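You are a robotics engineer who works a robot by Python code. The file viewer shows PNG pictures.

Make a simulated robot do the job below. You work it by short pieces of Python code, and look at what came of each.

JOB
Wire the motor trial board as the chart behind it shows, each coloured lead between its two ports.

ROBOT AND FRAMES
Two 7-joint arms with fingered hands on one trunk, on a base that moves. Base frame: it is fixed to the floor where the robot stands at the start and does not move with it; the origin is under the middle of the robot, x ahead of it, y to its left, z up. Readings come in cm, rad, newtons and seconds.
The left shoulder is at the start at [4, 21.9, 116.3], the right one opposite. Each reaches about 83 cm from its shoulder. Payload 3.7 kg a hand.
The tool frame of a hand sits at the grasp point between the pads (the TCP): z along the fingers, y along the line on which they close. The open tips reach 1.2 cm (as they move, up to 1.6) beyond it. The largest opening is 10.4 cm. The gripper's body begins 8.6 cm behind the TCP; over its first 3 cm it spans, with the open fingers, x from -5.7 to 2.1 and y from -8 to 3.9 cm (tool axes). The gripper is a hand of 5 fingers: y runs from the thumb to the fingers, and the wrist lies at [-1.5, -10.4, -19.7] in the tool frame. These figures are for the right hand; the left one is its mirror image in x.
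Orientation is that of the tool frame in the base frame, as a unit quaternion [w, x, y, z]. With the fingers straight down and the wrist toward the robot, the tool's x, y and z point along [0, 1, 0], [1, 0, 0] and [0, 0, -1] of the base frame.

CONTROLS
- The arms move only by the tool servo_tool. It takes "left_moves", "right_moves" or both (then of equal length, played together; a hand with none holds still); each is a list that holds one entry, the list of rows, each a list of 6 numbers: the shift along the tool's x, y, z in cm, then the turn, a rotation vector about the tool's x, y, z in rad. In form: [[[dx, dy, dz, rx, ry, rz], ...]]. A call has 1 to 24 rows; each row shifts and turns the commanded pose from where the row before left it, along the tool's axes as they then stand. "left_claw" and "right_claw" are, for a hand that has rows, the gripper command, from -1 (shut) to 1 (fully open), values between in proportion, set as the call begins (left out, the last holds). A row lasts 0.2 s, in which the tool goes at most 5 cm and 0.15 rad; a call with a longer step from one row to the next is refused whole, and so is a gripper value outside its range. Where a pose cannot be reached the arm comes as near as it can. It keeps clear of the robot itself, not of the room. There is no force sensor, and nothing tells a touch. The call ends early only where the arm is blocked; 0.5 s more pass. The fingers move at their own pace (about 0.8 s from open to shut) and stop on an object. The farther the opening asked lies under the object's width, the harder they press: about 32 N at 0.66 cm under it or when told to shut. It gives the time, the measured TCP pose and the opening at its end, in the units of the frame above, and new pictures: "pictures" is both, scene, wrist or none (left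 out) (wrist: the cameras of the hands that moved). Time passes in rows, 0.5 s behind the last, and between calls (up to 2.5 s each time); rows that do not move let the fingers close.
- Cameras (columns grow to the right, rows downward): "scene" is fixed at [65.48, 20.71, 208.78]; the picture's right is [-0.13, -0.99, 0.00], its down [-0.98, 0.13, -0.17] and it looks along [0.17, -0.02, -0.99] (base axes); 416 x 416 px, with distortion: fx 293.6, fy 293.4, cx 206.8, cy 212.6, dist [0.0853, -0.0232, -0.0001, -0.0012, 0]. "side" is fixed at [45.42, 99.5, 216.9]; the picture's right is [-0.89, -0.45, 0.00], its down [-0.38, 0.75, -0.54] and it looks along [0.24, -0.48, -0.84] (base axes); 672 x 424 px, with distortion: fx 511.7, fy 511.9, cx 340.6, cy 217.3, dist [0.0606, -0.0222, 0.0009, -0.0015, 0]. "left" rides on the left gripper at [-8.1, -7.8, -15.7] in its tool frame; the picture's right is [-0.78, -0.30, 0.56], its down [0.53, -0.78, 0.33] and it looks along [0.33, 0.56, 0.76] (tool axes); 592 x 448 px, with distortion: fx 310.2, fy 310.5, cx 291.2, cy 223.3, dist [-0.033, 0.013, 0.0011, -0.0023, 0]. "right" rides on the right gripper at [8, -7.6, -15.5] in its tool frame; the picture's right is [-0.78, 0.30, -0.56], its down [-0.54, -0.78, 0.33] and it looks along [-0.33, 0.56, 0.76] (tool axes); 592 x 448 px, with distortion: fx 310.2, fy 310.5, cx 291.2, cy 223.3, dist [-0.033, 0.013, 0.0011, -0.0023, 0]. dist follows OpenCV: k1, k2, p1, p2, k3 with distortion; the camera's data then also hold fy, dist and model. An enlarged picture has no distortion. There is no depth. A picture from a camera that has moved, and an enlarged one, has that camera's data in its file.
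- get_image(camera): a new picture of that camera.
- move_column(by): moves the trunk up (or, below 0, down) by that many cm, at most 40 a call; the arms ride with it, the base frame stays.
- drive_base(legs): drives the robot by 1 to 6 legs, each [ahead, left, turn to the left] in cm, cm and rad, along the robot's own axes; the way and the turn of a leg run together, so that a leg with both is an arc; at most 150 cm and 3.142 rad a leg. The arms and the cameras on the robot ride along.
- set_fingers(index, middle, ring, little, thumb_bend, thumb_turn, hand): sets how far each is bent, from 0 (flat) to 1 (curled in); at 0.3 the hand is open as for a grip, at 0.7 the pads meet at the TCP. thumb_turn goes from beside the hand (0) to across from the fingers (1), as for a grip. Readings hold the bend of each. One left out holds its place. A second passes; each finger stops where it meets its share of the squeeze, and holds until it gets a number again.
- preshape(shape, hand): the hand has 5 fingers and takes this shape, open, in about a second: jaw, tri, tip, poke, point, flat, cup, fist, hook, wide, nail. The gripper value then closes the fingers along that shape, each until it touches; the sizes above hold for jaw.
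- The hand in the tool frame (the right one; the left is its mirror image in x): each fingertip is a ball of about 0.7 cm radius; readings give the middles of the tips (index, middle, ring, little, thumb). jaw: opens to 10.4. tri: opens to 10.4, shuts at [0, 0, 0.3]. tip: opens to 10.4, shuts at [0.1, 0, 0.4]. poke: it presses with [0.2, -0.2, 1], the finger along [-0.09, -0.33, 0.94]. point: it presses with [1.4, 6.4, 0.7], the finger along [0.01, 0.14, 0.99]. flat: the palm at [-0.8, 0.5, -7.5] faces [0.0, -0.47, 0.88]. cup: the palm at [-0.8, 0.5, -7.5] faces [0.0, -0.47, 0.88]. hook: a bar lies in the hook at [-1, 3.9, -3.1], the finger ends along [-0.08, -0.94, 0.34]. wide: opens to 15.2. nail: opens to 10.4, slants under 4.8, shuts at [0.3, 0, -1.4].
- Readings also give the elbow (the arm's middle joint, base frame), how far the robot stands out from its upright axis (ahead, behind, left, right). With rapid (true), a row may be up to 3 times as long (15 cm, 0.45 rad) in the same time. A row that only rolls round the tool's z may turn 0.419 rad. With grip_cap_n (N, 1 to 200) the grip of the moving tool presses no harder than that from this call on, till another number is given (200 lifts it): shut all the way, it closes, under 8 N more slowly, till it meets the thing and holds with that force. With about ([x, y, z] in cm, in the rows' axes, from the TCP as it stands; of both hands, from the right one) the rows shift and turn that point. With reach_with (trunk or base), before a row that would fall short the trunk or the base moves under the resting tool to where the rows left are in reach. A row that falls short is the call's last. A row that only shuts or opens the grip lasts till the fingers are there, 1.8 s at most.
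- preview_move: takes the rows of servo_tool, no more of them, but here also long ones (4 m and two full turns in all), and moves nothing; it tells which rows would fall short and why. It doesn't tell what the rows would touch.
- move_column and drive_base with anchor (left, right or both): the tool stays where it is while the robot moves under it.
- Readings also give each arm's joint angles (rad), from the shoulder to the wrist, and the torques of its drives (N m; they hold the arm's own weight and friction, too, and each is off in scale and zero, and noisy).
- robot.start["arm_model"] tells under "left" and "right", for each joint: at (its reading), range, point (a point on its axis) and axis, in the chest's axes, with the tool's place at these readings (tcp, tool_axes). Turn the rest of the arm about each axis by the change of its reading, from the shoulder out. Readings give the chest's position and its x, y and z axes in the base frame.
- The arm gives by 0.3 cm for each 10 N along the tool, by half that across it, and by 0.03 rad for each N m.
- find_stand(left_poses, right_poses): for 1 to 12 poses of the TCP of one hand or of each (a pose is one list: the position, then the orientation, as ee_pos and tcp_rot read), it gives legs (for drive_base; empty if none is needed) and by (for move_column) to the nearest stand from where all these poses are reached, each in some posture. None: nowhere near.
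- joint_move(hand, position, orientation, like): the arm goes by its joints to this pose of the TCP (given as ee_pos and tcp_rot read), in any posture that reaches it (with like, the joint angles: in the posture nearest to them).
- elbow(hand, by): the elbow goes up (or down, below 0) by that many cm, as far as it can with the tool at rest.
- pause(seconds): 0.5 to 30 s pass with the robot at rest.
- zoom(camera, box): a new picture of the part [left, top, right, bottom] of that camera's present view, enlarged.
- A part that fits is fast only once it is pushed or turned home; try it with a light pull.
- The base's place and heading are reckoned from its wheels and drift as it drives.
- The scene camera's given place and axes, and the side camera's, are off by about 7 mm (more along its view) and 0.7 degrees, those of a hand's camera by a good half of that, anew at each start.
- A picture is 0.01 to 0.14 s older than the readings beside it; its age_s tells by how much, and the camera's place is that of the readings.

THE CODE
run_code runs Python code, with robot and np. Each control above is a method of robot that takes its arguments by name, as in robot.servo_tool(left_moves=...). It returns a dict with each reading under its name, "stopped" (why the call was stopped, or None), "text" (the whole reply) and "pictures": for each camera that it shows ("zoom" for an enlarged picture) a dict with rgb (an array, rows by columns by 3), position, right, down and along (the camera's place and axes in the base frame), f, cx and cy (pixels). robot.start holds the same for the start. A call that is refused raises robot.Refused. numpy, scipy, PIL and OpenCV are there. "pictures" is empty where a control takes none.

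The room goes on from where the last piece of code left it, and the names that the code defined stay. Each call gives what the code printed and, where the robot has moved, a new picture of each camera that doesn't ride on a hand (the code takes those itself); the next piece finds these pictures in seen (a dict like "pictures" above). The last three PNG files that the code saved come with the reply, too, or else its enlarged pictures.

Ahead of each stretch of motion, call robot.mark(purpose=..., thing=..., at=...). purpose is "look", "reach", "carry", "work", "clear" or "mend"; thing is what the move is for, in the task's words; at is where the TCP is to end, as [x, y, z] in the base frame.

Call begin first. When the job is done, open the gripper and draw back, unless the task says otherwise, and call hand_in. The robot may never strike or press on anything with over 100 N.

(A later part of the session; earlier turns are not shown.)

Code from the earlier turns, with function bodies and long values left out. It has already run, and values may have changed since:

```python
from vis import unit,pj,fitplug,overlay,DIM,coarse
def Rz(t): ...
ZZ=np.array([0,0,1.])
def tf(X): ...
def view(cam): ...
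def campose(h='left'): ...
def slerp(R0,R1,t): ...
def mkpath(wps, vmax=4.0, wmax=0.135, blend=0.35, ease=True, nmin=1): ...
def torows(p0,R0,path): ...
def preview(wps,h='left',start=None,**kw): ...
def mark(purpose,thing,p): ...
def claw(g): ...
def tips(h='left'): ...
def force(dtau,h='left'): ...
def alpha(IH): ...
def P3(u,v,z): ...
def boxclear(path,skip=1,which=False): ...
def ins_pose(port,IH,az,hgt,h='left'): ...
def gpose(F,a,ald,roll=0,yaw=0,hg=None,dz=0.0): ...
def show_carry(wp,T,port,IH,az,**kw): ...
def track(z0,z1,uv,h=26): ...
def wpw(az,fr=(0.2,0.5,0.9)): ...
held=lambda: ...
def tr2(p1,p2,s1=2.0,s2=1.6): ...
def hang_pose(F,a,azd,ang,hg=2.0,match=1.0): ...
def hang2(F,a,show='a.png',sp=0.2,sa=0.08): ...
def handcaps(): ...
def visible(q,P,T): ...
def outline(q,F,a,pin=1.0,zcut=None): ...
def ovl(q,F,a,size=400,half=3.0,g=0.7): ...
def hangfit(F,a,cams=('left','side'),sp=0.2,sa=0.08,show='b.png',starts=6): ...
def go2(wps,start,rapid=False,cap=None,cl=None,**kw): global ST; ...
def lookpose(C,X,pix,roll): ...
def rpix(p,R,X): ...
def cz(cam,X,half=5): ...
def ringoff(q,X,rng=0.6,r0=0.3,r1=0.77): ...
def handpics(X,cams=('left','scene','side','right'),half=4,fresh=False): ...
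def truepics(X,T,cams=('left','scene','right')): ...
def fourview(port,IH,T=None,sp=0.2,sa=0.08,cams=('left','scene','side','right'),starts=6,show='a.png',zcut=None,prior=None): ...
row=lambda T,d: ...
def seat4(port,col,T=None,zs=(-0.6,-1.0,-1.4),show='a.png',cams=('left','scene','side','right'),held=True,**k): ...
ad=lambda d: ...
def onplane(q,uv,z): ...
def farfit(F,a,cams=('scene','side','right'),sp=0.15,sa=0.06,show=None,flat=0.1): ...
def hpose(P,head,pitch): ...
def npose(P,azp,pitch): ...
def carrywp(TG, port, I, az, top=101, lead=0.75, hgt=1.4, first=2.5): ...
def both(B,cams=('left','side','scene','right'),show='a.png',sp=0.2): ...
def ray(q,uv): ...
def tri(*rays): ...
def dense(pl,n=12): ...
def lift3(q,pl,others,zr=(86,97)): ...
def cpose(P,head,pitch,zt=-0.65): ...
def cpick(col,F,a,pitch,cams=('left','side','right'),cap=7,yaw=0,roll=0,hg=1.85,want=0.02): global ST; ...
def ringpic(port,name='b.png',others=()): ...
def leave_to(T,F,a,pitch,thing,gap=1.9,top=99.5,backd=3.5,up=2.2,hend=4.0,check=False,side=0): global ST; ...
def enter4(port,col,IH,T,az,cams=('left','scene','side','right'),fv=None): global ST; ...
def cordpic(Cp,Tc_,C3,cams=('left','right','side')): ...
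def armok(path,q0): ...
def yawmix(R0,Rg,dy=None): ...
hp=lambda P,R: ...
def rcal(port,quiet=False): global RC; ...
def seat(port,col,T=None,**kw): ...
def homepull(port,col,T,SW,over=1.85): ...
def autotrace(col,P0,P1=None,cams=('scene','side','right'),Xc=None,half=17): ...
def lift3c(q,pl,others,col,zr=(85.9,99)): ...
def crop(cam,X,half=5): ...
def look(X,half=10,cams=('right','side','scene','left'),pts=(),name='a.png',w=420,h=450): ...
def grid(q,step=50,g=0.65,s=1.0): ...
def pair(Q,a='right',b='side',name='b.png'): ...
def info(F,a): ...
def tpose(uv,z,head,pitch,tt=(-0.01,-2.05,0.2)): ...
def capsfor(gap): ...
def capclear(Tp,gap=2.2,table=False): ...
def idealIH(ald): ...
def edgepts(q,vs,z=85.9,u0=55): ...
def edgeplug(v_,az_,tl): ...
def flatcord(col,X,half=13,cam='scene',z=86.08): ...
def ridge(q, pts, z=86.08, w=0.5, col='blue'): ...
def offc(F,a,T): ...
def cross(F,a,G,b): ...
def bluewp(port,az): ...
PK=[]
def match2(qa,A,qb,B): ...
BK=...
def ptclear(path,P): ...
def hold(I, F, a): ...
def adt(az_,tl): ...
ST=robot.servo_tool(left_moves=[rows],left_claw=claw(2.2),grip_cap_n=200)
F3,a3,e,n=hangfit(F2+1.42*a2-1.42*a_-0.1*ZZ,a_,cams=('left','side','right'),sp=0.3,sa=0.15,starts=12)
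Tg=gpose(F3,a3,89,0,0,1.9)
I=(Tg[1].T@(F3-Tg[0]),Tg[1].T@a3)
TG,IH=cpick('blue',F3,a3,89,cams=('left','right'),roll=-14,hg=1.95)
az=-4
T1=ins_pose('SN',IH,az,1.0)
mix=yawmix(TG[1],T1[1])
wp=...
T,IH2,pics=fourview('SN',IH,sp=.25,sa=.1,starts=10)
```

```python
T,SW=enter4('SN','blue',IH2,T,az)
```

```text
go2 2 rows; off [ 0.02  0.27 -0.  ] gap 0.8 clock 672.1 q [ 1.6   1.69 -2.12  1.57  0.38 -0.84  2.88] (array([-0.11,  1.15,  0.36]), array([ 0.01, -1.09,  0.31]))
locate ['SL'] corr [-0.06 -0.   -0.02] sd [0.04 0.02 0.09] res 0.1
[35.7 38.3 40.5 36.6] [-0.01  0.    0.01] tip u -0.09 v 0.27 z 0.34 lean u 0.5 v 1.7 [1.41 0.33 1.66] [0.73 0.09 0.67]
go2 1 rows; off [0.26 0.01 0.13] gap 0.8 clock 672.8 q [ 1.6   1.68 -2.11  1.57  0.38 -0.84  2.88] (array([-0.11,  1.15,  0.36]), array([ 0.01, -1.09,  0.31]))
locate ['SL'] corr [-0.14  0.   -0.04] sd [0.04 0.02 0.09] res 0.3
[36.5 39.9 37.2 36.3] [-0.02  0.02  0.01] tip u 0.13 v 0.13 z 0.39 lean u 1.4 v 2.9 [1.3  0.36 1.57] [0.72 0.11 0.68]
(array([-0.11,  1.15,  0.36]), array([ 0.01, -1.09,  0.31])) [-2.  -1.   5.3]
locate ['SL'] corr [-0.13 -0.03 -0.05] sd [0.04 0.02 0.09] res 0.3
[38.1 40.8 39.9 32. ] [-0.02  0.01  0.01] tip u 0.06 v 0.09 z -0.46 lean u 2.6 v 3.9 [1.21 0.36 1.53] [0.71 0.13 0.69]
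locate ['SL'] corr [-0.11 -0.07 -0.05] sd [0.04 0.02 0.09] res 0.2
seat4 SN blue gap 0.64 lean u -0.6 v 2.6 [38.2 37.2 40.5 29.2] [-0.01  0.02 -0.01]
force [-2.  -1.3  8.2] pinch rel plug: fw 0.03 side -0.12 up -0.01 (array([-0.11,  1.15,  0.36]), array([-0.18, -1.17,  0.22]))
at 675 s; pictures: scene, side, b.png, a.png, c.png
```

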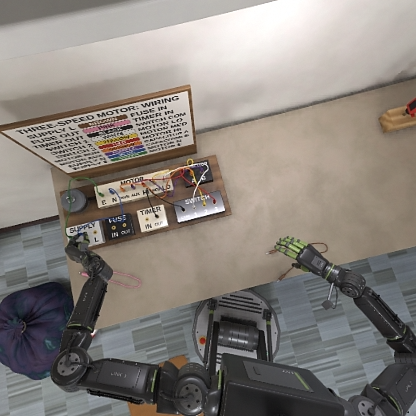

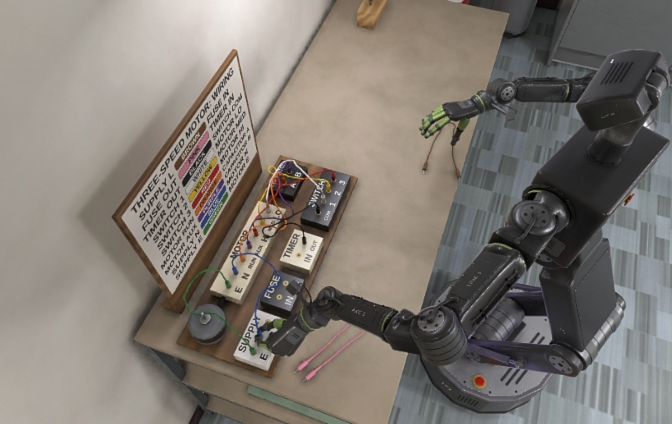

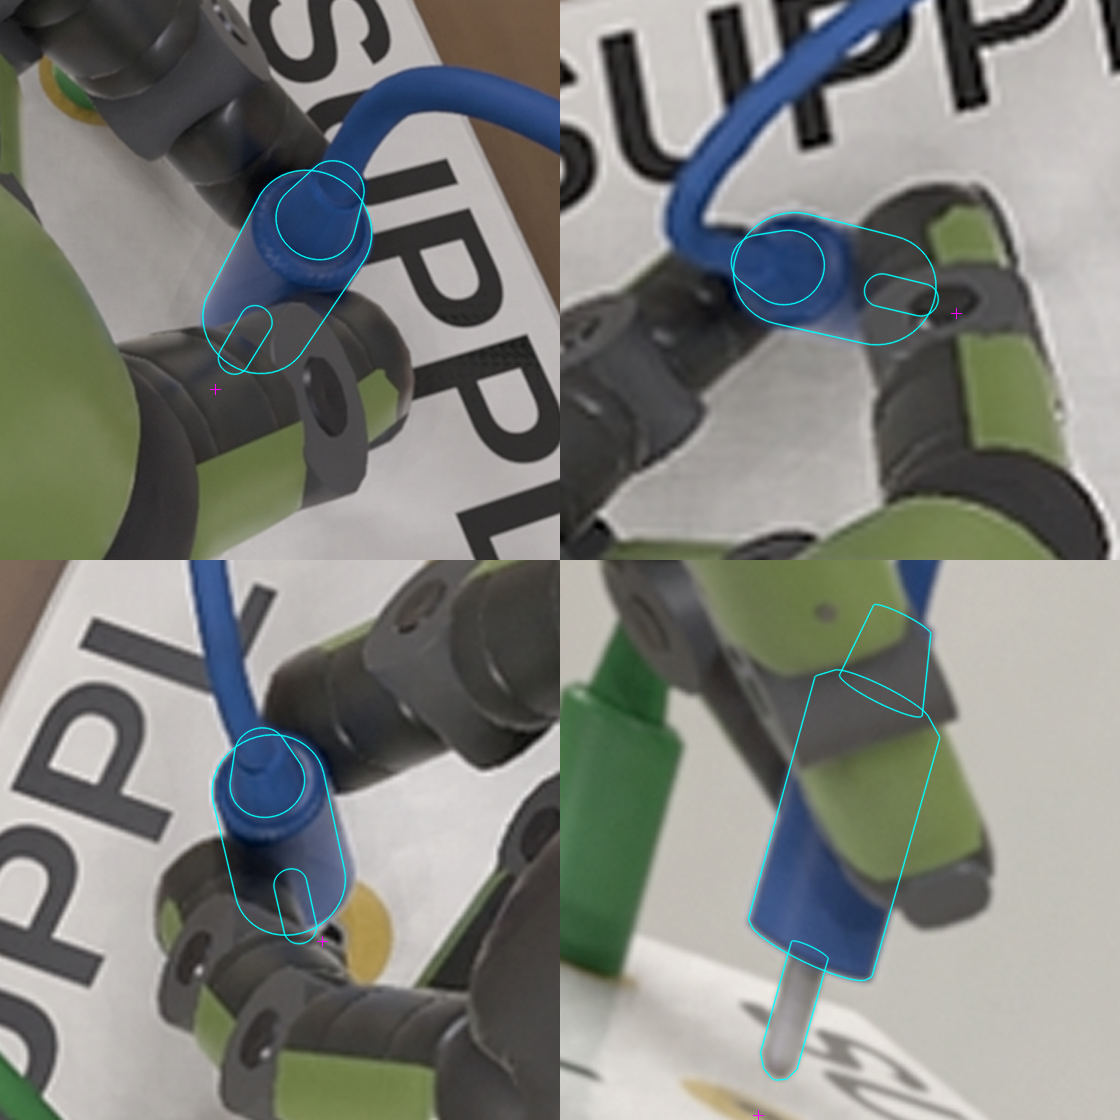

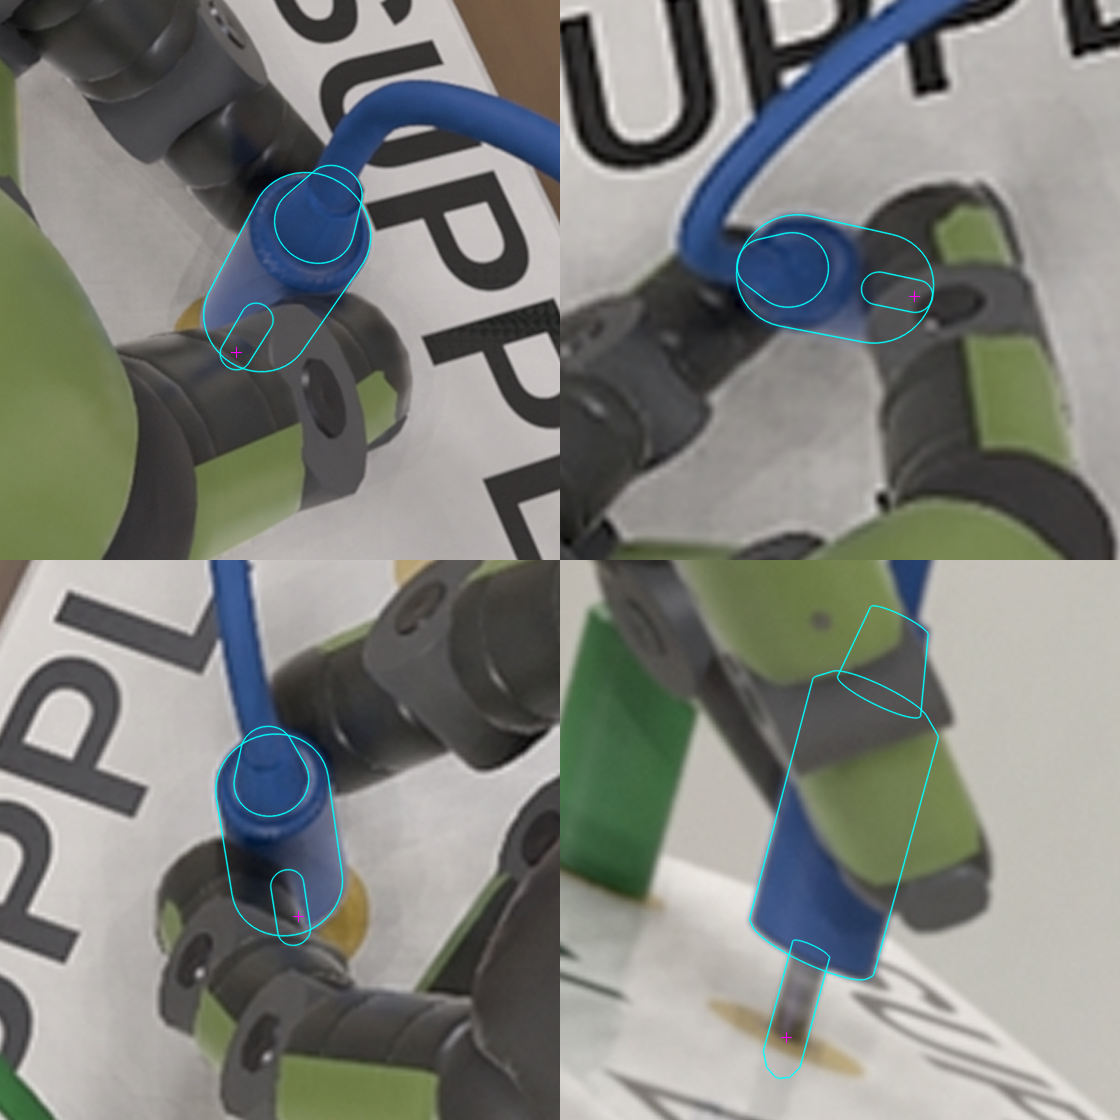

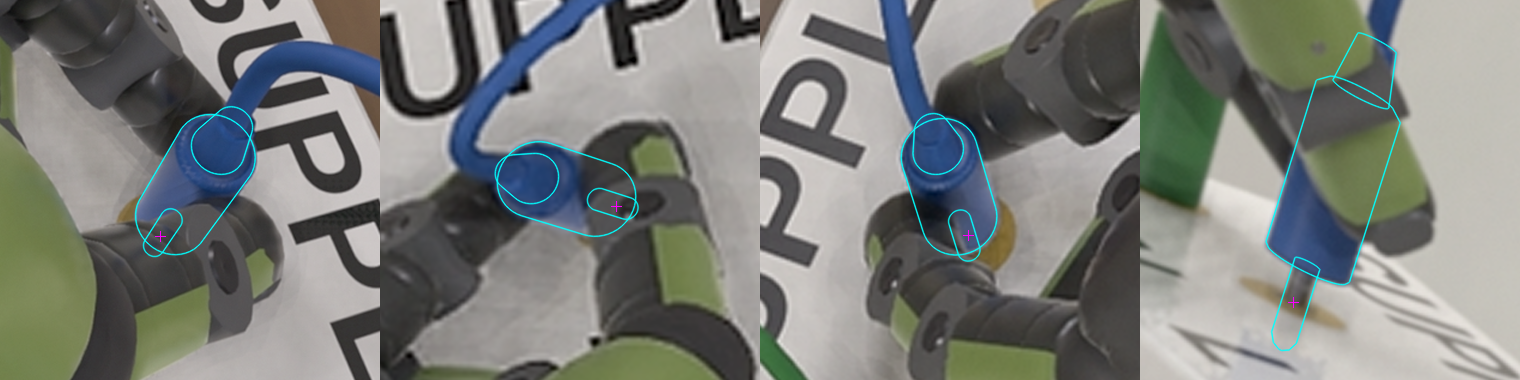

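```python
T=homepull('SN','blue',T,SW); print(tips())
```

```text
locate ['SL'] corr [-0.08 -0.03 -0.04] sd [0.04 0.02 0.09] res 0.2
seat4 SN blue gap 0.15 lean u 1.1 v 0.4 [38.2 32.7 41.1 13.1] [ 0.01  0.01 -0.02]
force [-1.1  3.3 15.5] load 1.15 pinch rel plug: fw 0.02 side -0.17 up -0.45
pull [  8.7   0.7 -25.5]
locate ['SL'] corr [-0.17 -0.06 -0.07] sd [0.04 0.02 0.09] res 0.3
seat4 SN blue gap 0.04 lean u 0.7 v -0.2 [37.1 29.1 42.3 24.1] [ 0.01  0.01 -0.01]
(array([-0.11,  1.15,  0.36]), array([-0.13, -0.92,  0.17]))
at 677 s; pictures: scene, side, a.png, b.png
```

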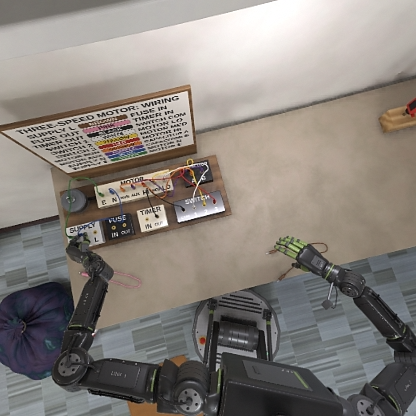

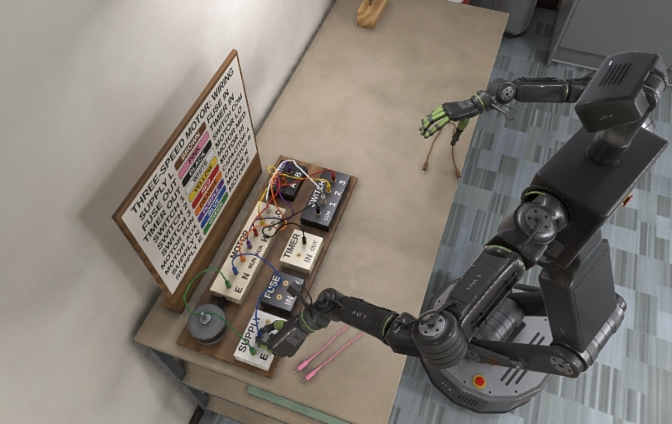

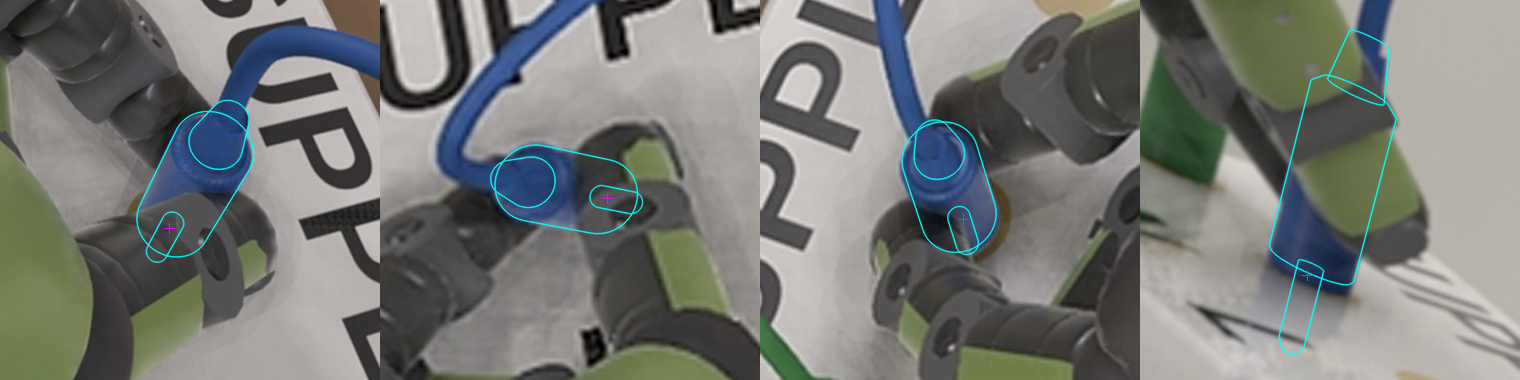

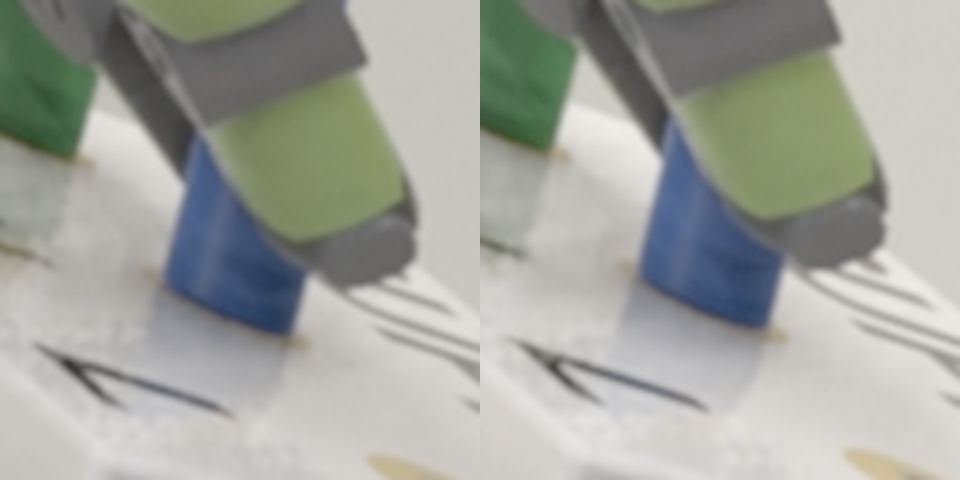

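```python
T=campose(); q0=np.array(ST['left_joint angles']); print(q0.round(2),robot.start['arm_model']['left']['range'])
for k,(F_,a_) in enumerate(PK):
    for pitch in (50,60,75,90):
        Tg=gpose(F_,unit([a_[0],a_[1],0]),pitch,dz=0.3); f=unit([T[1][0,2],T[1][1,2],0]); p1=T[0]-3.5*f+[0,0,2.8]; mix=yawmix(T[1],Tg[1])
        for nm,fr in (('yawfirst',((0.5,0.3),(0.95,0.8))),('pitchfirst',((0.25,0.55),(0.8,0.95)))):
            wp=[(p1,T[1]),((p1+Tg[0])/2+[0,0,7],mix(*fr[0])),(Tg[0]+[0,0,7],mix(*fr[1])),Tg]
            path=mkpath([T]+wp,vmax=4); s,q1=armok(path,q0); print(k,pitch,nm,len(path),s,q1.round(2))
```

```text
[ 1.78  1.68 -2.34  1.55  0.34 -0.83  2.94] [[-1.15192, 2.96706], [-0.40143, 2.56563], [-2.56563, 2.56563], [0.03491, 2.51327], [-2.86234, 2.86234], [-2.00713, 2.00713], [-3.00197, 3.00197]]
0 50 yawfirst 22 e 0.00 mg 0.13 ac 11.8@21/22 [ 1.73  2.02 -2.3   1.71  0.23 -0.33  0.44]
0 50 pitchfirst 22 e 0.00 mg 0.14 ac 11.8@21/22 [ 1.35  1.91 -2.12  1.71 -0.19 -0.33  1.05]
0 60 yawfirst 21 e 0.00 mg 0.14 ac 13.6@20/21 [ 1.47  1.94 -2.11  1.62  0.84 -0.18  0.08]
0 60 pitchfirst 22 e 0.00 mg 0.13 ac 13.6@21/22 [ 1.26  1.9  -2.    1.62  0.46 -0.13  0.54]
0 75 yawfirst 20 e 0.00 mg 0.13 ac 15.1@0/20 [ 1.68  1.93 -2.16  1.41  2.01 -0.45 -0.99]
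0 75 pitchfirst 20 e 0.00 mg 0.14 ac 15.1@0/20 [ 1.56  1.91 -2.11  1.41  2.12 -0.4  -1.05]
0 90 yawfirst 20 e 0.00 mg 0.13 ac 15.0@0/20 [ 2.03  1.88 -2.35  1.12  2.22 -0.82 -1.14]
0 90 pitchfirst 19 e 0.00 mg 0.14 ac 15.1@0/19 [ 1.89  1.84 -2.32  1.12  2.35 -0.78 -1.19]
1 50 yawfirst 22 e 0.00 mg 0.13 ac 11.8@21/22 [ 1.79  2.15 -2.29  1.74  0.39 -0.31  0.18]
1 50 pitchfirst 22 e 0.00 mg 0.14 ac 11.8@21/22 [ 1.44  2.01 -2.18  1.74 -0.21 -0.28  0.99]
1 60 yawfirst 21 e 0.00 mg 0.14 ac 13.6@20/21 [ 1.47  2.02 -2.13  1.64  0.98 -0.15 -0.1 ]
1 60 pitchfirst 22 e 0.00 mg 0.13 ac 13.6@21/22 [ 1.29  1.98 -2.05  1.64  0.44 -0.09  0.52]
1 75 yawfirst 20 e 0.00 mg 0.13 ac 15.1@0/20 [ 1.79  2.05 -2.17  1.44  1.92 -0.53 -1.02]
1 75 pitchfirst 20 e 0.00 mg 0.14 ac 15.1@0/20 [ 1.64  2.01 -2.13  1.44  2.08 -0.45 -1.1 ]
1 90 yawfirst 19 e 0.00 mg 0.14 ac 15.1@0/19 [-0.    1.8  -1.23  1.15  0.49  0.72  1.19]
1 90 pitchfirst 19 e 0.00 mg 0.14 ac 15.1@0/19 [ 1.95  1.95 -2.27  1.15  2.22 -0.85 -1.18]
at 677 s; pictures: none, as the robot has not moved
```

```python
FA,aA=PK[0]; aA=unit([aA[0],aA[1],0]); TGf=gpose(FA,aA,51,dz=0.3); mix=yawmix(T[1],TGf[1]); f=unit([T[1][0,2],T[1][1,2],0]); p1=T[0]-3.5*f+[0,0,2.8]
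wp=[(p1,T[1]),(P3(83,57,98),mix(0.4,0.42)),(TGf[0]+[0,0,7],mix(0.88,0.88)),(TGf[0]+[0,0,2.6],TGf[1])]
path=mkpath([T]+wp,vmax=4,wmax=0.14); print(len(path),armok(path,q0),boxclear(path[2:]+[TGf],1,True))
r=preview(wp+[TGf],start=T)['text'].split('\n')[0]; print(r[:300]); assert r.startswith('every') and len(path)<=23
mark('reach','pink lead, first plug',TGf[0]); ST=robot.servo_tool(left_moves=[[[0.]*6]+torows(*T,path)],left_claw=claw(1.7),grip_cap_n=200); print(ST['stopped'],ST['clock'],tips(),np.round(ST['left_joint angles'],2))
for c in ('scene','side','right'): view(c)
PK=both(PK,cams=('left','side','scene','right')); [info(*x) for x in PK]
look(P3(93,50,92),11,cams=('scene','side','right'),w=520,name='b.png');
```

```text
21 ('e 0.00 mg 0.13 ac 14.6@20/21', array([ 1.393,  1.982, -2.042,  1.754,  0.184, -0.306,  0.641])) (1.27, 19, (10, 7))
every row is in reach
None 682.7 (array([-0.03,  1.6 ,  0.38]), array([-0.1 , -1.57,  0.32])) [ 1.45  2.   -2.06  1.76  0.31 -0.31  0.49]
[66.  45.5  0.  13.8] [-0.06  0.04 -0.06] [0.06 0.01 0.06] az 61.9 tilt 1.2 rest 0.01
[62.8 53.   0.  28.2] [ 0.01 -0.   -0.31] [0.11 0.01 0.05] az 61.2 tilt 1.3 rest -0.02
F [79.93 60.62] 86.55 az 61.9 tilt 1.2 rest 0.01 pinch above table 0.61
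F [77.2 62.2] 86.52 az 61.2 tilt 1.3 rest -0.02 pinch above table 0.58
at 683 s; pictures: scene, side, a.png, b.png
```

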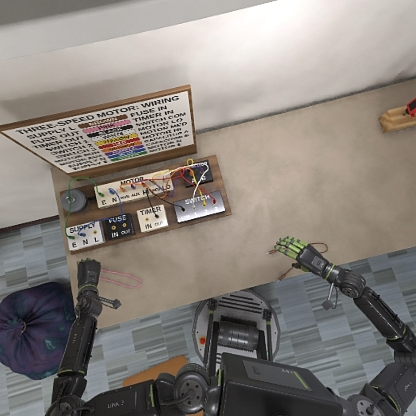

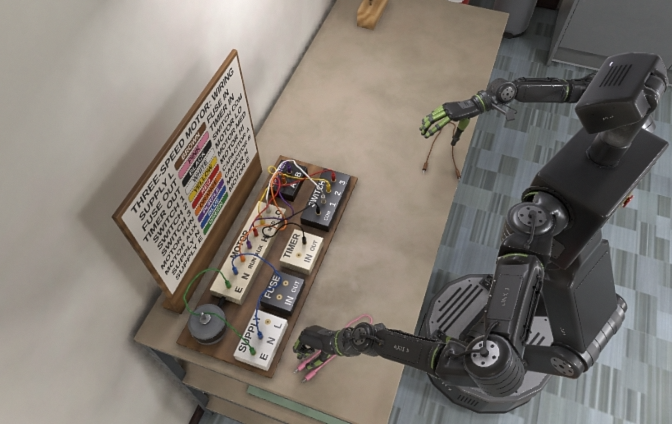

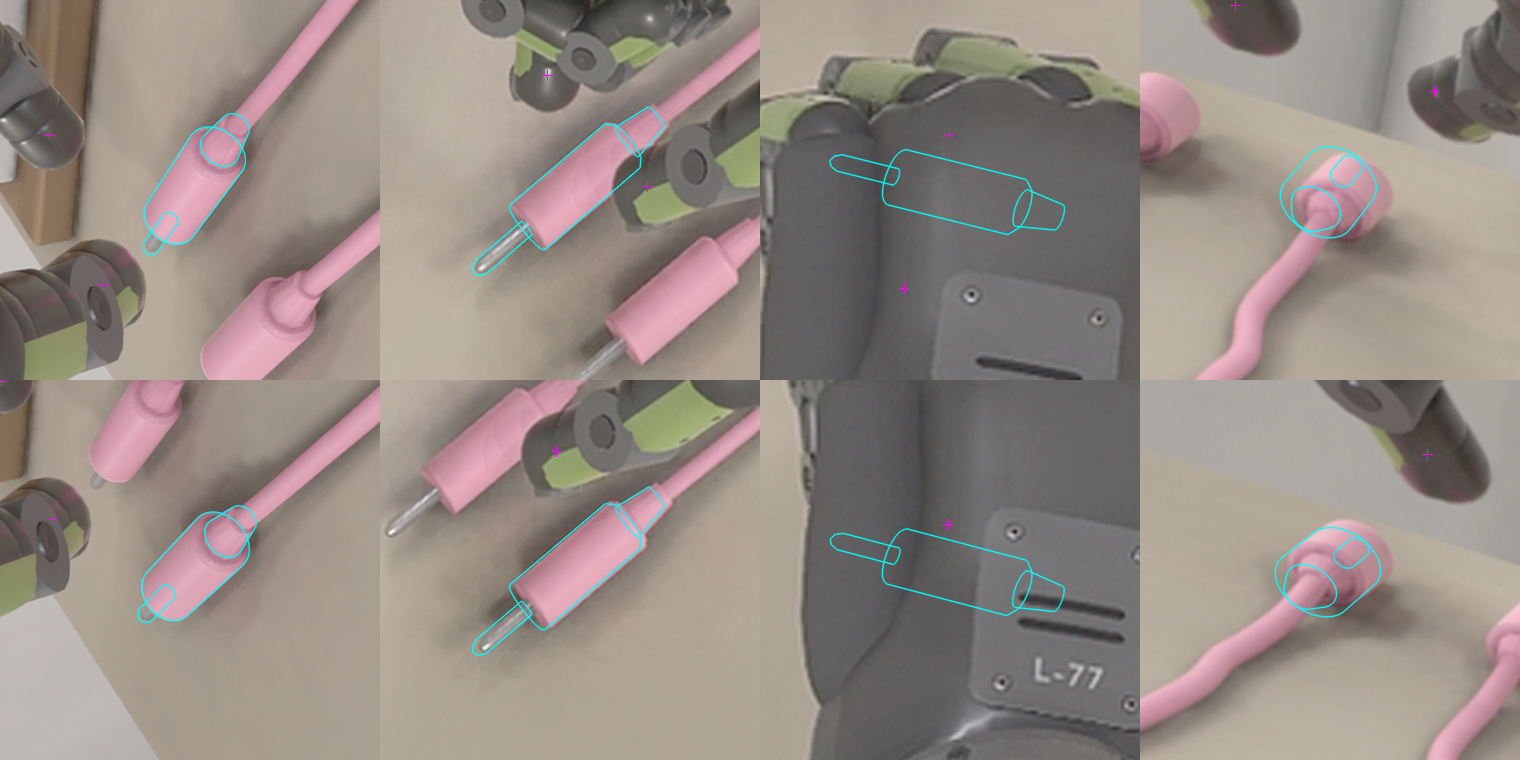

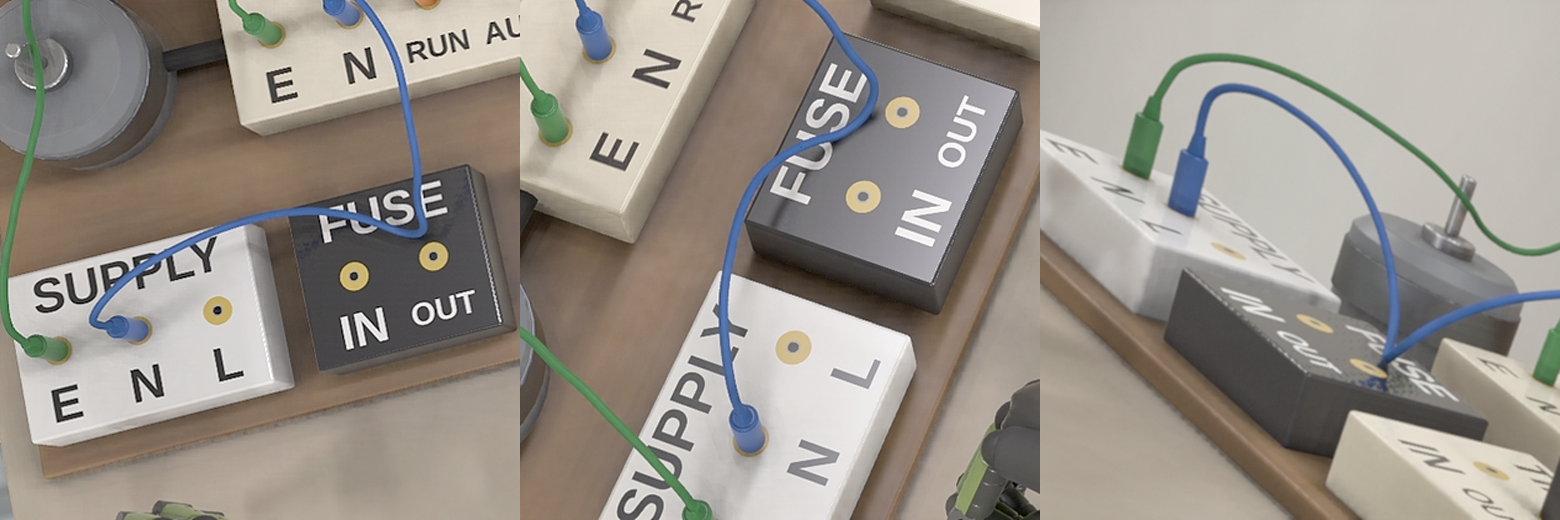

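```python
rcal('SL')
(FA,aA),(FB,aB)=PK; FA[2]=FB[2]=86.5; aA=unit([aA[0],aA[1],0]); aB=unit([aB[0],aB[1],0])
TGf=gpose(FA,aA,51,dz=0.15,hg=1.8); T=campose(); tq=np.array(ST['left_joint torques'])
go2([(TGf[0]+[0,0,1.0],TGf[1]),TGf],T,vmax=0.9,blend=0.2); print('force',force(np.array(ST['left_joint torques'])-tq))
for c in ('side','right','scene'): view(c)
rcal('SL')
F1,a1,e,n=hangfit(FA,aA,cams=('left','side','right'),sp=0.15,sa=0.04); info(F1,a1); T=campose(); print([(T[0]+T[1]@t)[2].round(2) for t in tips()],offc(F1,a1,T))
(FB,aB),=both([(FB,aB)],cams=('left','side','right'),show='c.png',sp=0.12); info(FB,aB)
```

```text
rcal [('SL', [0.21, 0.08], 0.32)] [-0.18  0.02 -0.24]
go2 5 rows; off [ 0.16 -0.13  0.28] gap 1.79 clock 684.2 q [ 1.62  1.98 -2.24  1.7   0.19 -0.32  0.57] (array([-0.03,  1.6 ,  0.38]), array([-0.06, -1.57,  0.28]))
force [-0.1  1.1  3.3]
rcal [('SL', [-0.01, -0.05], 0.33)] [-0.16 -0.   -0.28]
hangfit [41.  50.4 38.8] [-0.05  0.04 -0.11] rest 0.03 tips inside of axis 0.28 side 0.01 along -0.07 [0.78 0.01 0.63]
F [79.98 60.63] 86.51 az 61.0 tilt -0.2 rest 0.03 pinch above table 0.62
[np.float64(86.76), np.float64(86.82)] pinch line off the axis 0.28; index at 1.89, thumb at 1.99 behind the face
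[42.1 51.1 28.1] [-0.05  0.01 -0.11] [-0.   -0.04 -0.02] az 60.8 tilt -0.4 rest 0.00
F [77.19 62.17] 86.48 az 60.8 tilt -0.4 rest 0.00 pinch above table 0.59
at 684 s; pictures: scene, side, b.png, c.png
```

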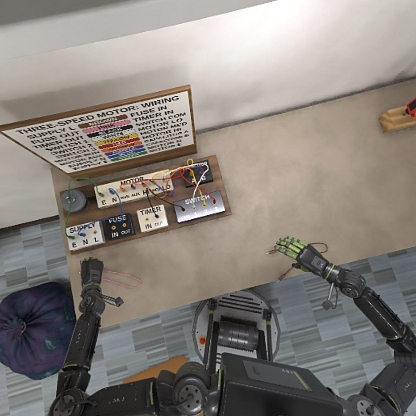

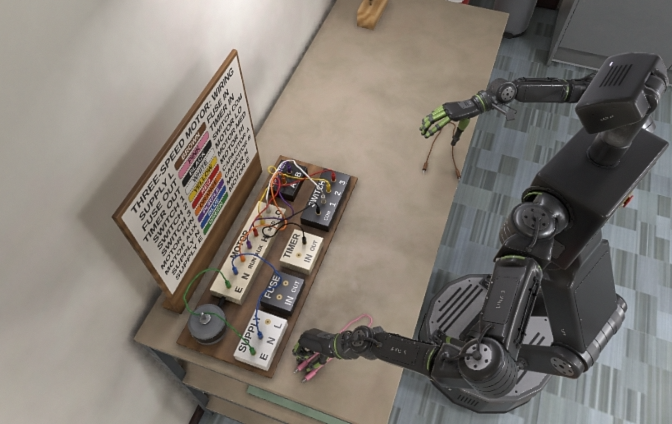

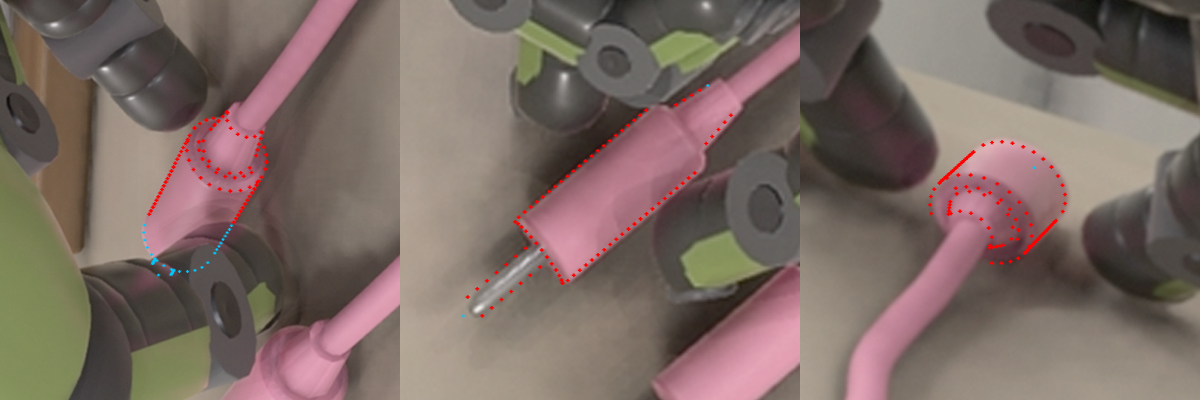

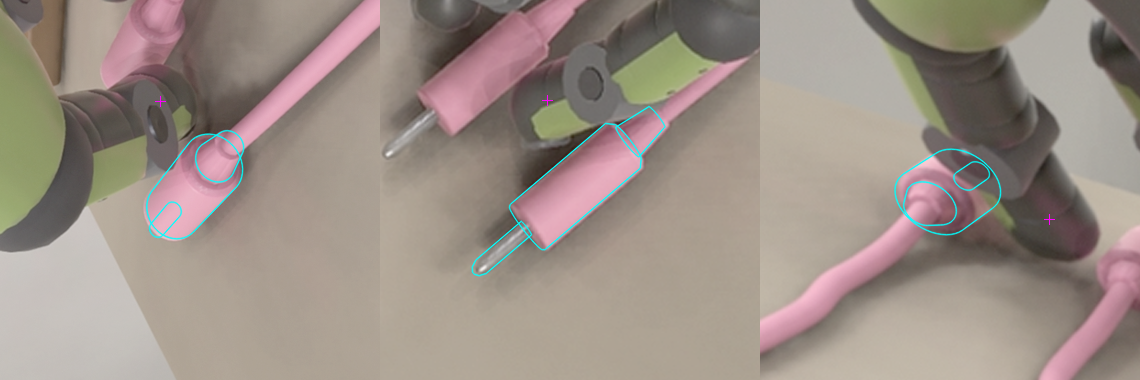

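```python
T=campose(); d=-0.04*ZZ+0.08*a1
ST=robot.servo_tool(left_moves=[[row(T,d),[0.]*6]],left_claw=-1,grip_cap_n=4); print('shut',ST['left_finger_gap'],tips())
view('left'); T=campose(); If=(T[1].T@(F1-T[0]),T[1].T@a1); print(offc(F1,a1,T))
Rx=Rz(np.radians(30))@T[1]; ax=Rx@If[1]; Cx=FB-1.35*aB+[0,0,1.16+0.12]; Fx=Cx+2.0*ax; Tx=(Fx-Rx@If[0],Rx)
mark('work','pink plug: seat it deeper in the pinch on the other plug',Tx[0])
go2([(T[0]*0.88+Tx[0]*0.12+[0,0,1.7],slerp(T[1],Rx,0.25)),(Tx[0]*0.92+T[0]*0.08+[0,0,0.75],slerp(T[1],Rx,0.95)),Tx],T,vmax=1.6,wmax=0.13)
def anvil(F,a,G,b,cams=('left','side','right'),sp=0.2,sa=0.07):
    for c in cams: view(c)
    if 'right' in cams: rcal('SL',quiet=True)
    F,a,e,n=hangfit(F,a,cams=cams,sp=sp,sa=sa,starts=8); info(F,a); print(offc(F,a,campose()),tips())
    (G,b),=both([(G,b)],cams=cams,show='c.png',sp=0.15); print('crossing s on held, t on lying, air',cross(F,a,G,b)); return F,a,G,b
F2,a2,FB,aB=anvil(Fx,ax,FB,aB)
```

```text
shut 0.41 (array([0.04, 1.18, 0.51]), array([-0.01, -1.01,  0.27]))
pinch line off the axis 0.29; index at 1.81, thumb at 2.01 behind the face
go2 6 rows; off [-0.09  0.29  0.07] gap 0.37 clock 686.8 q [ 1.74  1.95 -2.28  1.79  0.26 -0.88  0.81] (array([-0.07,  1.14,  0.24]), array([ 0.13, -1.12,  0.5 ]))
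hangfit [32.8 39.4 31.1] [0.08 0.03 0.05] rest 1.07 tips inside of axis 0.33 side -0.10 along -0.05 [0.79 0.08 0.6 ]
F [76.69 63.09] 87.63 az 87.0 tilt 1.8 rest 1.07 pinch above table 1.67
pinch line off the axis 0.35; index at 1.91, thumb at 1.77 behind the face (array([-0.07,  1.14,  0.24]), array([ 0.13, -1.12,  0.5 ]))
[50.1 16.6 33.3] [ 0.06 -0.01 -0.03] [-0.31  0.02 -0.15] az 59.3 tilt -4.0 rest -0.15
crossing s on held, t on lying, air (np.float64(1.32), np.float64(0.53), np.float64(0.06))
at 687 s; pictures: scene, side, b.png, c.png
```

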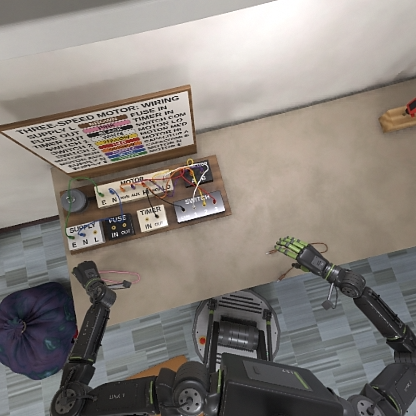

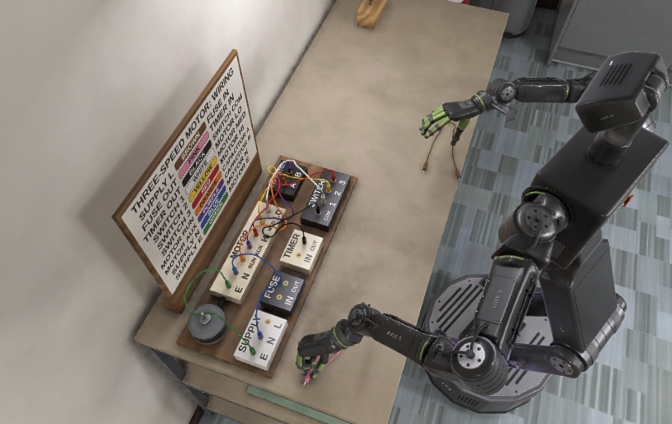

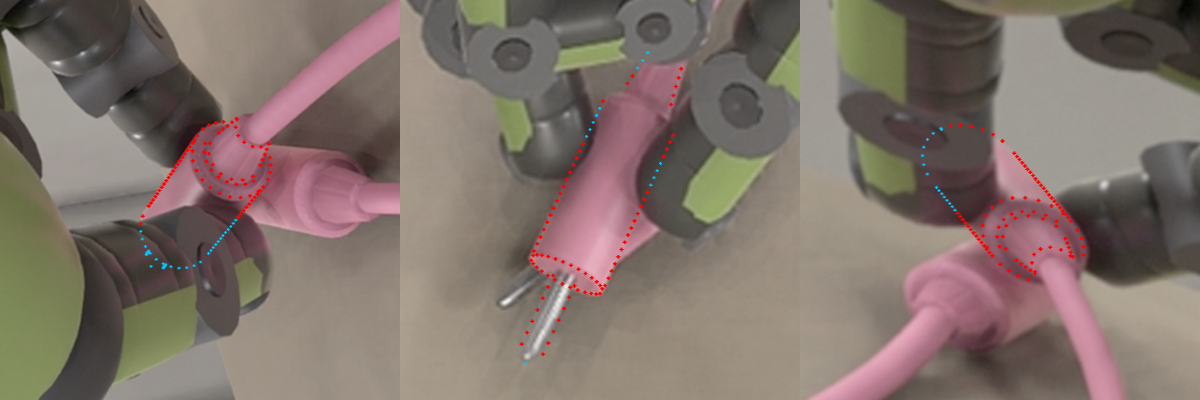

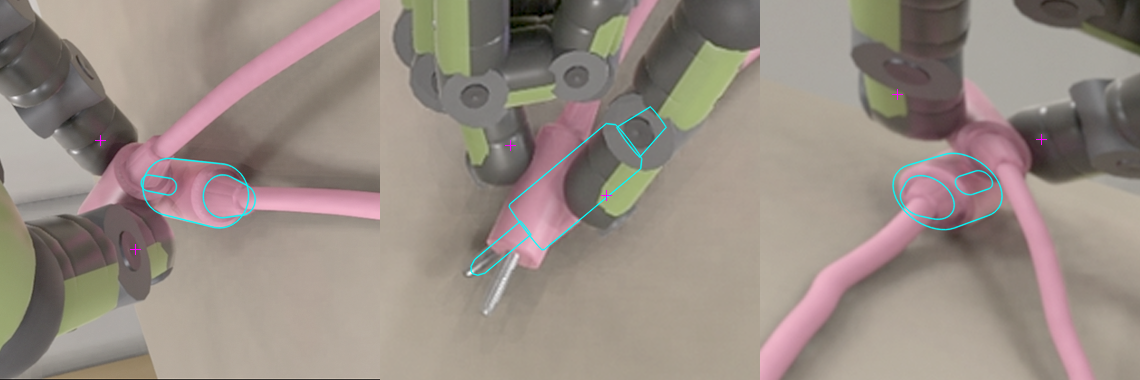

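```python
T=campose(); d=(FB-1.3*aB)-(F2-2.0*a2); d[2]=0; print(tf(d)); tq=np.array(ST['left_joint torques']); G_=F2-1.85*a2+d
ST=robot.servo_tool(left_moves=[[row(T,0.5*d+0.12*ZZ),row(T,0.45*d-0.08*ZZ),row(T,-0.22*ZZ),row(T,-0.2*ZZ),row(T,-0.14*ZZ)]],left_claw=-1,grip_cap_n=1.2); print(ST['left_finger_gap'],force(np.array(ST['left_joint torques'])-tq)); T0_=T
view('left'); print((campose()[0]-T0_[0]).round(2))
F2,a2,FB,aB=anvil(G_+1.85*a2-0.03*ZZ,a2,FB,unit([aB[0],aB[1],0]),sa=0.1)
```

```text
[-0.357  0.017]
0.33 [-0.6 -0.6  2.8]
[-0.18 -0.11 -0.42]
hangfit [29.  47.5 24.6] [-0.09  0.05 -0.02] rest 1.08 tips inside of axis -0.14 side -0.16 along -0.07 [0.82 0.11 0.57]
F [76.61 62.98] 87.77 az 85.2 tilt 4.4 rest 1.08 pinch above table 1.73
pinch line off the axis -0.25; index at 1.78, thumb at 1.81 behind the face (array([-0.11,  1.19,  0.48]), array([ 0.13, -1.12,  0.5 ]))
[27.  11.8 24.1] [ 0.06 -0.08 -0.08] [0.   0.02 0.23] az 54.5 tilt -0.8 rest 0.08
crossing s on held, t on lying, air (np.float64(1.29), np.float64(0.68), np.float64(-0.05))
at 688 s; pictures: scene, side, b.png, c.png
```

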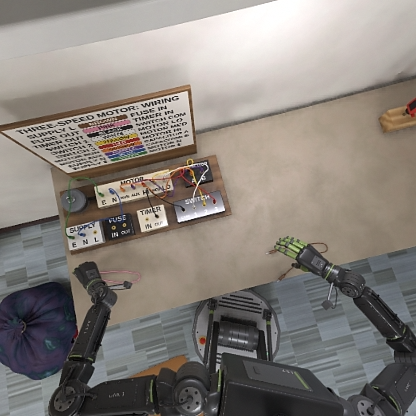

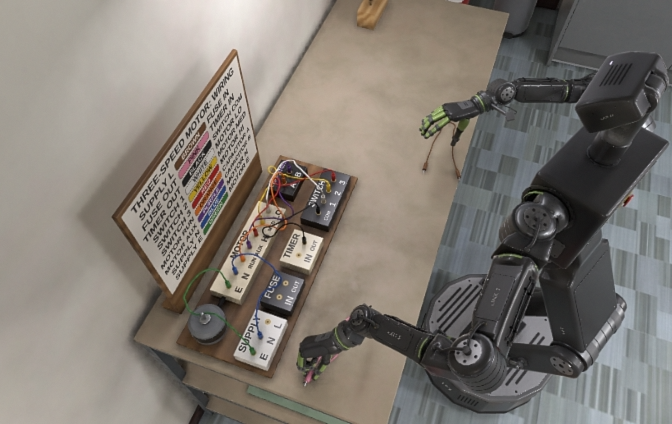

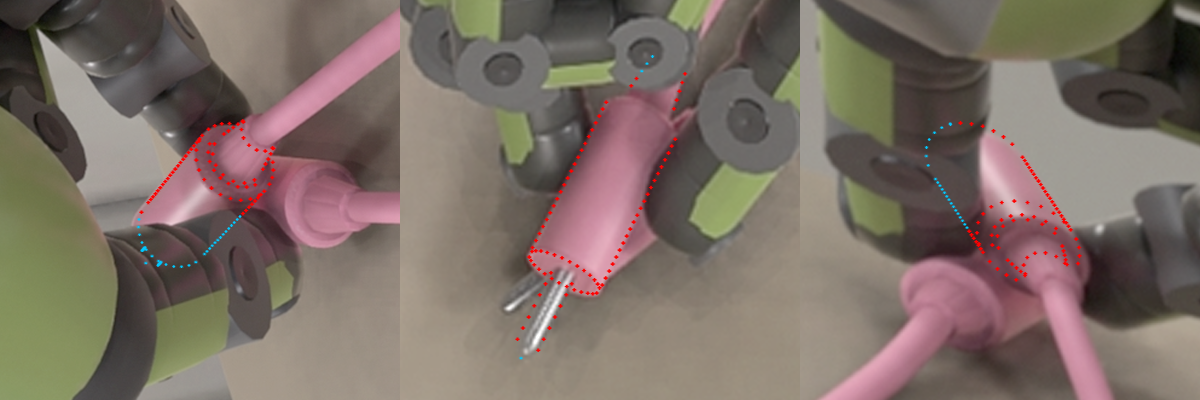

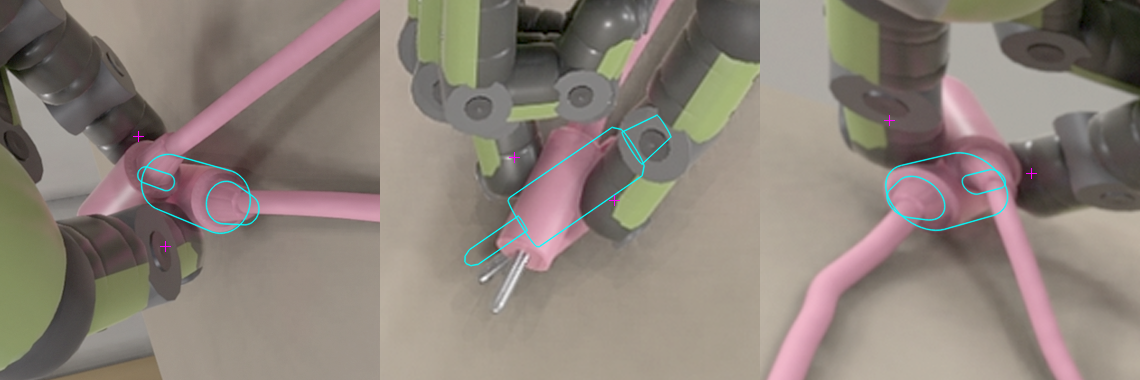

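```python
T=campose(); IH=(T[1].T@(F2-T[0]),T[1].T@a2); mark('carry','pink lead to FUSE OUT',ins_pose('FO',IH,-8,1.0)[0])
ST=robot.servo_tool(left_moves=[[row(T,0.1*ZZ),row(T,0.4*ZZ),row(T,0.8*ZZ)]],left_claw=-1,grip_cap_n=6); print(ST['left_finger_gap'],tips())
for c in ('side','right','left'): view(c)
rcal('SL'); T=campose(); F2,a2,e,n=hangfit(T[0]+T[1]@IH[0],T[1]@IH[1],cams=('left','side','right'),sp=0.15,sa=0.08,starts=8); info(F2,a2); T=campose(); print(offc(F2,a2,T))
IH=(T[1].T@(F2-T[0]),T[1].T@a2); TG=T; print(IH,alpha(IH))
def pinkwp(port,az):
    T1=ins_pose(port,IH,az,1.0); mix=yawmix(TG[1],T1[1])
    return [(TG[0]+P3(0.3,-0.5,3),mix(0.12,0.05)),(P3(81,54,96),mix(0.55,0.35)),(P3(87,45,98.5),mix(0.9,0.8)),(T1[0]+P3(-0.8,0.3,3.2),mix(1,0.98)),(T1[0]+[0,0,1.2],T1[1]),T1]
for az in (-25,-15,-5): show_carry(pinkwp('FO',az),TG,'FO',IH,az,vmax=3.5,wmax=0.125); print('   ',capclear(ins_pose('FO',IH,az,-1.42),1.1),boxclear([ins_pose('FO',IH,az,-1.42)],1,True),ptclear([ins_pose('FO',IH,az,-1.42)],BK))
```

```text
0.49 (array([-0.13,  1.09,  0.49]), array([ 0.04, -1.12,  0.23]))
rcal [('SL', [-0.04, 0.05], 0.33)] [-0.15 -0.01 -0.28]
hangfit [34.6 44.6 22.9] [-0.08 -0.03  0.05] rest 2.15 tips inside of axis -0.24 side -0.12 along 0.02 [ 0.85 -0.01  0.53]
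F [76.32 63.07] 88.96 az 91.7 tilt 6.9 rest 2.15 pinch above table 2.84
pinch line off the axis -0.28; index at 1.84, thumb at 1.82 behind the face
(array([1.641, 0.108, 1.114]), array([ 0.846, -0.005,  0.533])) 57.794525094051835
-25 19 e 0.07 [ 2.02  1.71 -2.54  1.87  0.02 -0.84  2.97] mg 0.03 ac 14.8 (2.17, 15, (2, 2)) {'yellow': 20.2, 'red': 17.1, 'purple': 14.9, 'orange': 13.4} left hand would fall short: row 17, 18 (row 17: joint 3, 7 at its end (1 is at the shoulder); short by 3.3 cm and 0.017 rad; another posture of the arm reaches the last pose; with reach_with the robot
    (-0.19, 10, 2) (-0.25, 0, (2, 2)) (np.float64(10.5), 0)
-15 19 e 0.13 [ 2.05  1.66 -2.54  1.91  0.15 -1.04  2.97] mg 0.03 ac 15.1 (2.27, 15, (2, 2)) {'yellow': 20.2, 'red': 17.1, 'purple': 14.8, 'orange': 13.4} left hand would fall short: row 17, 18, 19 (row 17: joint 3, 7 at its end (1 is at the shoulder); short by 1.0 cm and 0.035 rad; another posture of the arm reaches the last pose; with reach_with the r
    (0.18, 10, 2) (0.09, 0, (2, 2)) (np.float64(10.0), 0)
-5 20 e 0.00 [-0.11  1.11 -0.14  1.85 -0.09 -1.36  2.79] mg 0.10 ac 12.8 (2.46, 16, (2, 2)) {'yellow': 19.7, 'red': 17.1, 'purple': 14.8, 'orange': 13.4} every row is in reach
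    (0.62, 9, 2) (0.57, 0, (2, 2)) (np.float64(9.1), 0)
at 689 s; pictures: scene, side, b.png
```

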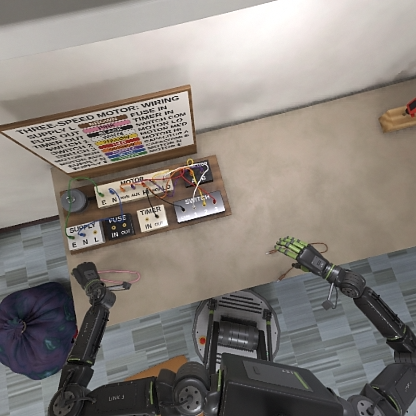

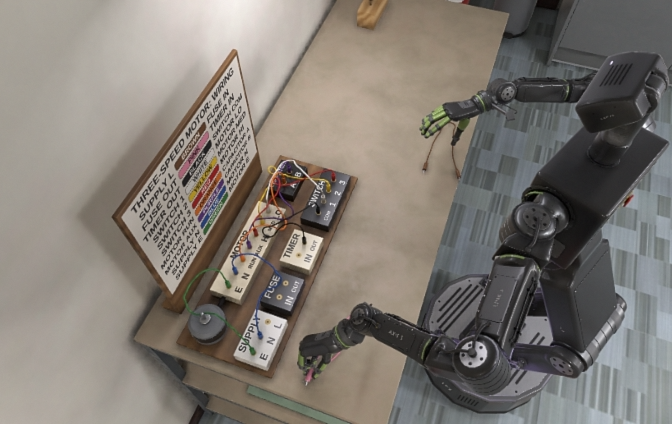

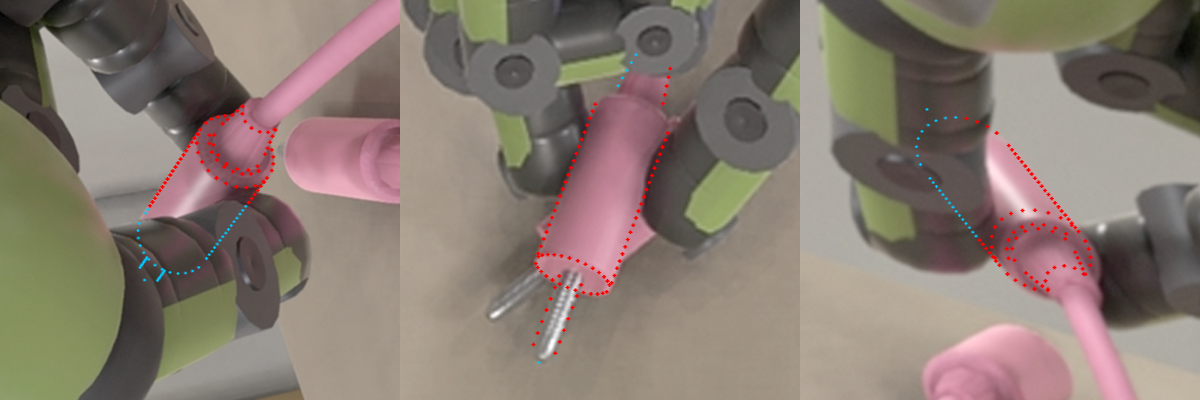

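```python
a_=ad(61); (FB,aB),=both([(P3(76.85,62.2,86.48),a_)],cams=('left','side','right'),show='c.png',sp=0.25); info(FB,aB); print(cross(F2,a2,FB,aB))
```

```text
[57.3 16.2 44. ] [ 0.03  0.02 -0.07] [ 0.06  0.06 -0.01] az 60.6 tilt -1.1 rest -0.00
F [76.92 62.25] 86.47 az 60.6 tilt -1.1 rest -0.00 pinch above table 0.61
(np.float64(1.79), np.float64(1.1), np.float64(1.09))
at 689 s; pictures: c.png
```

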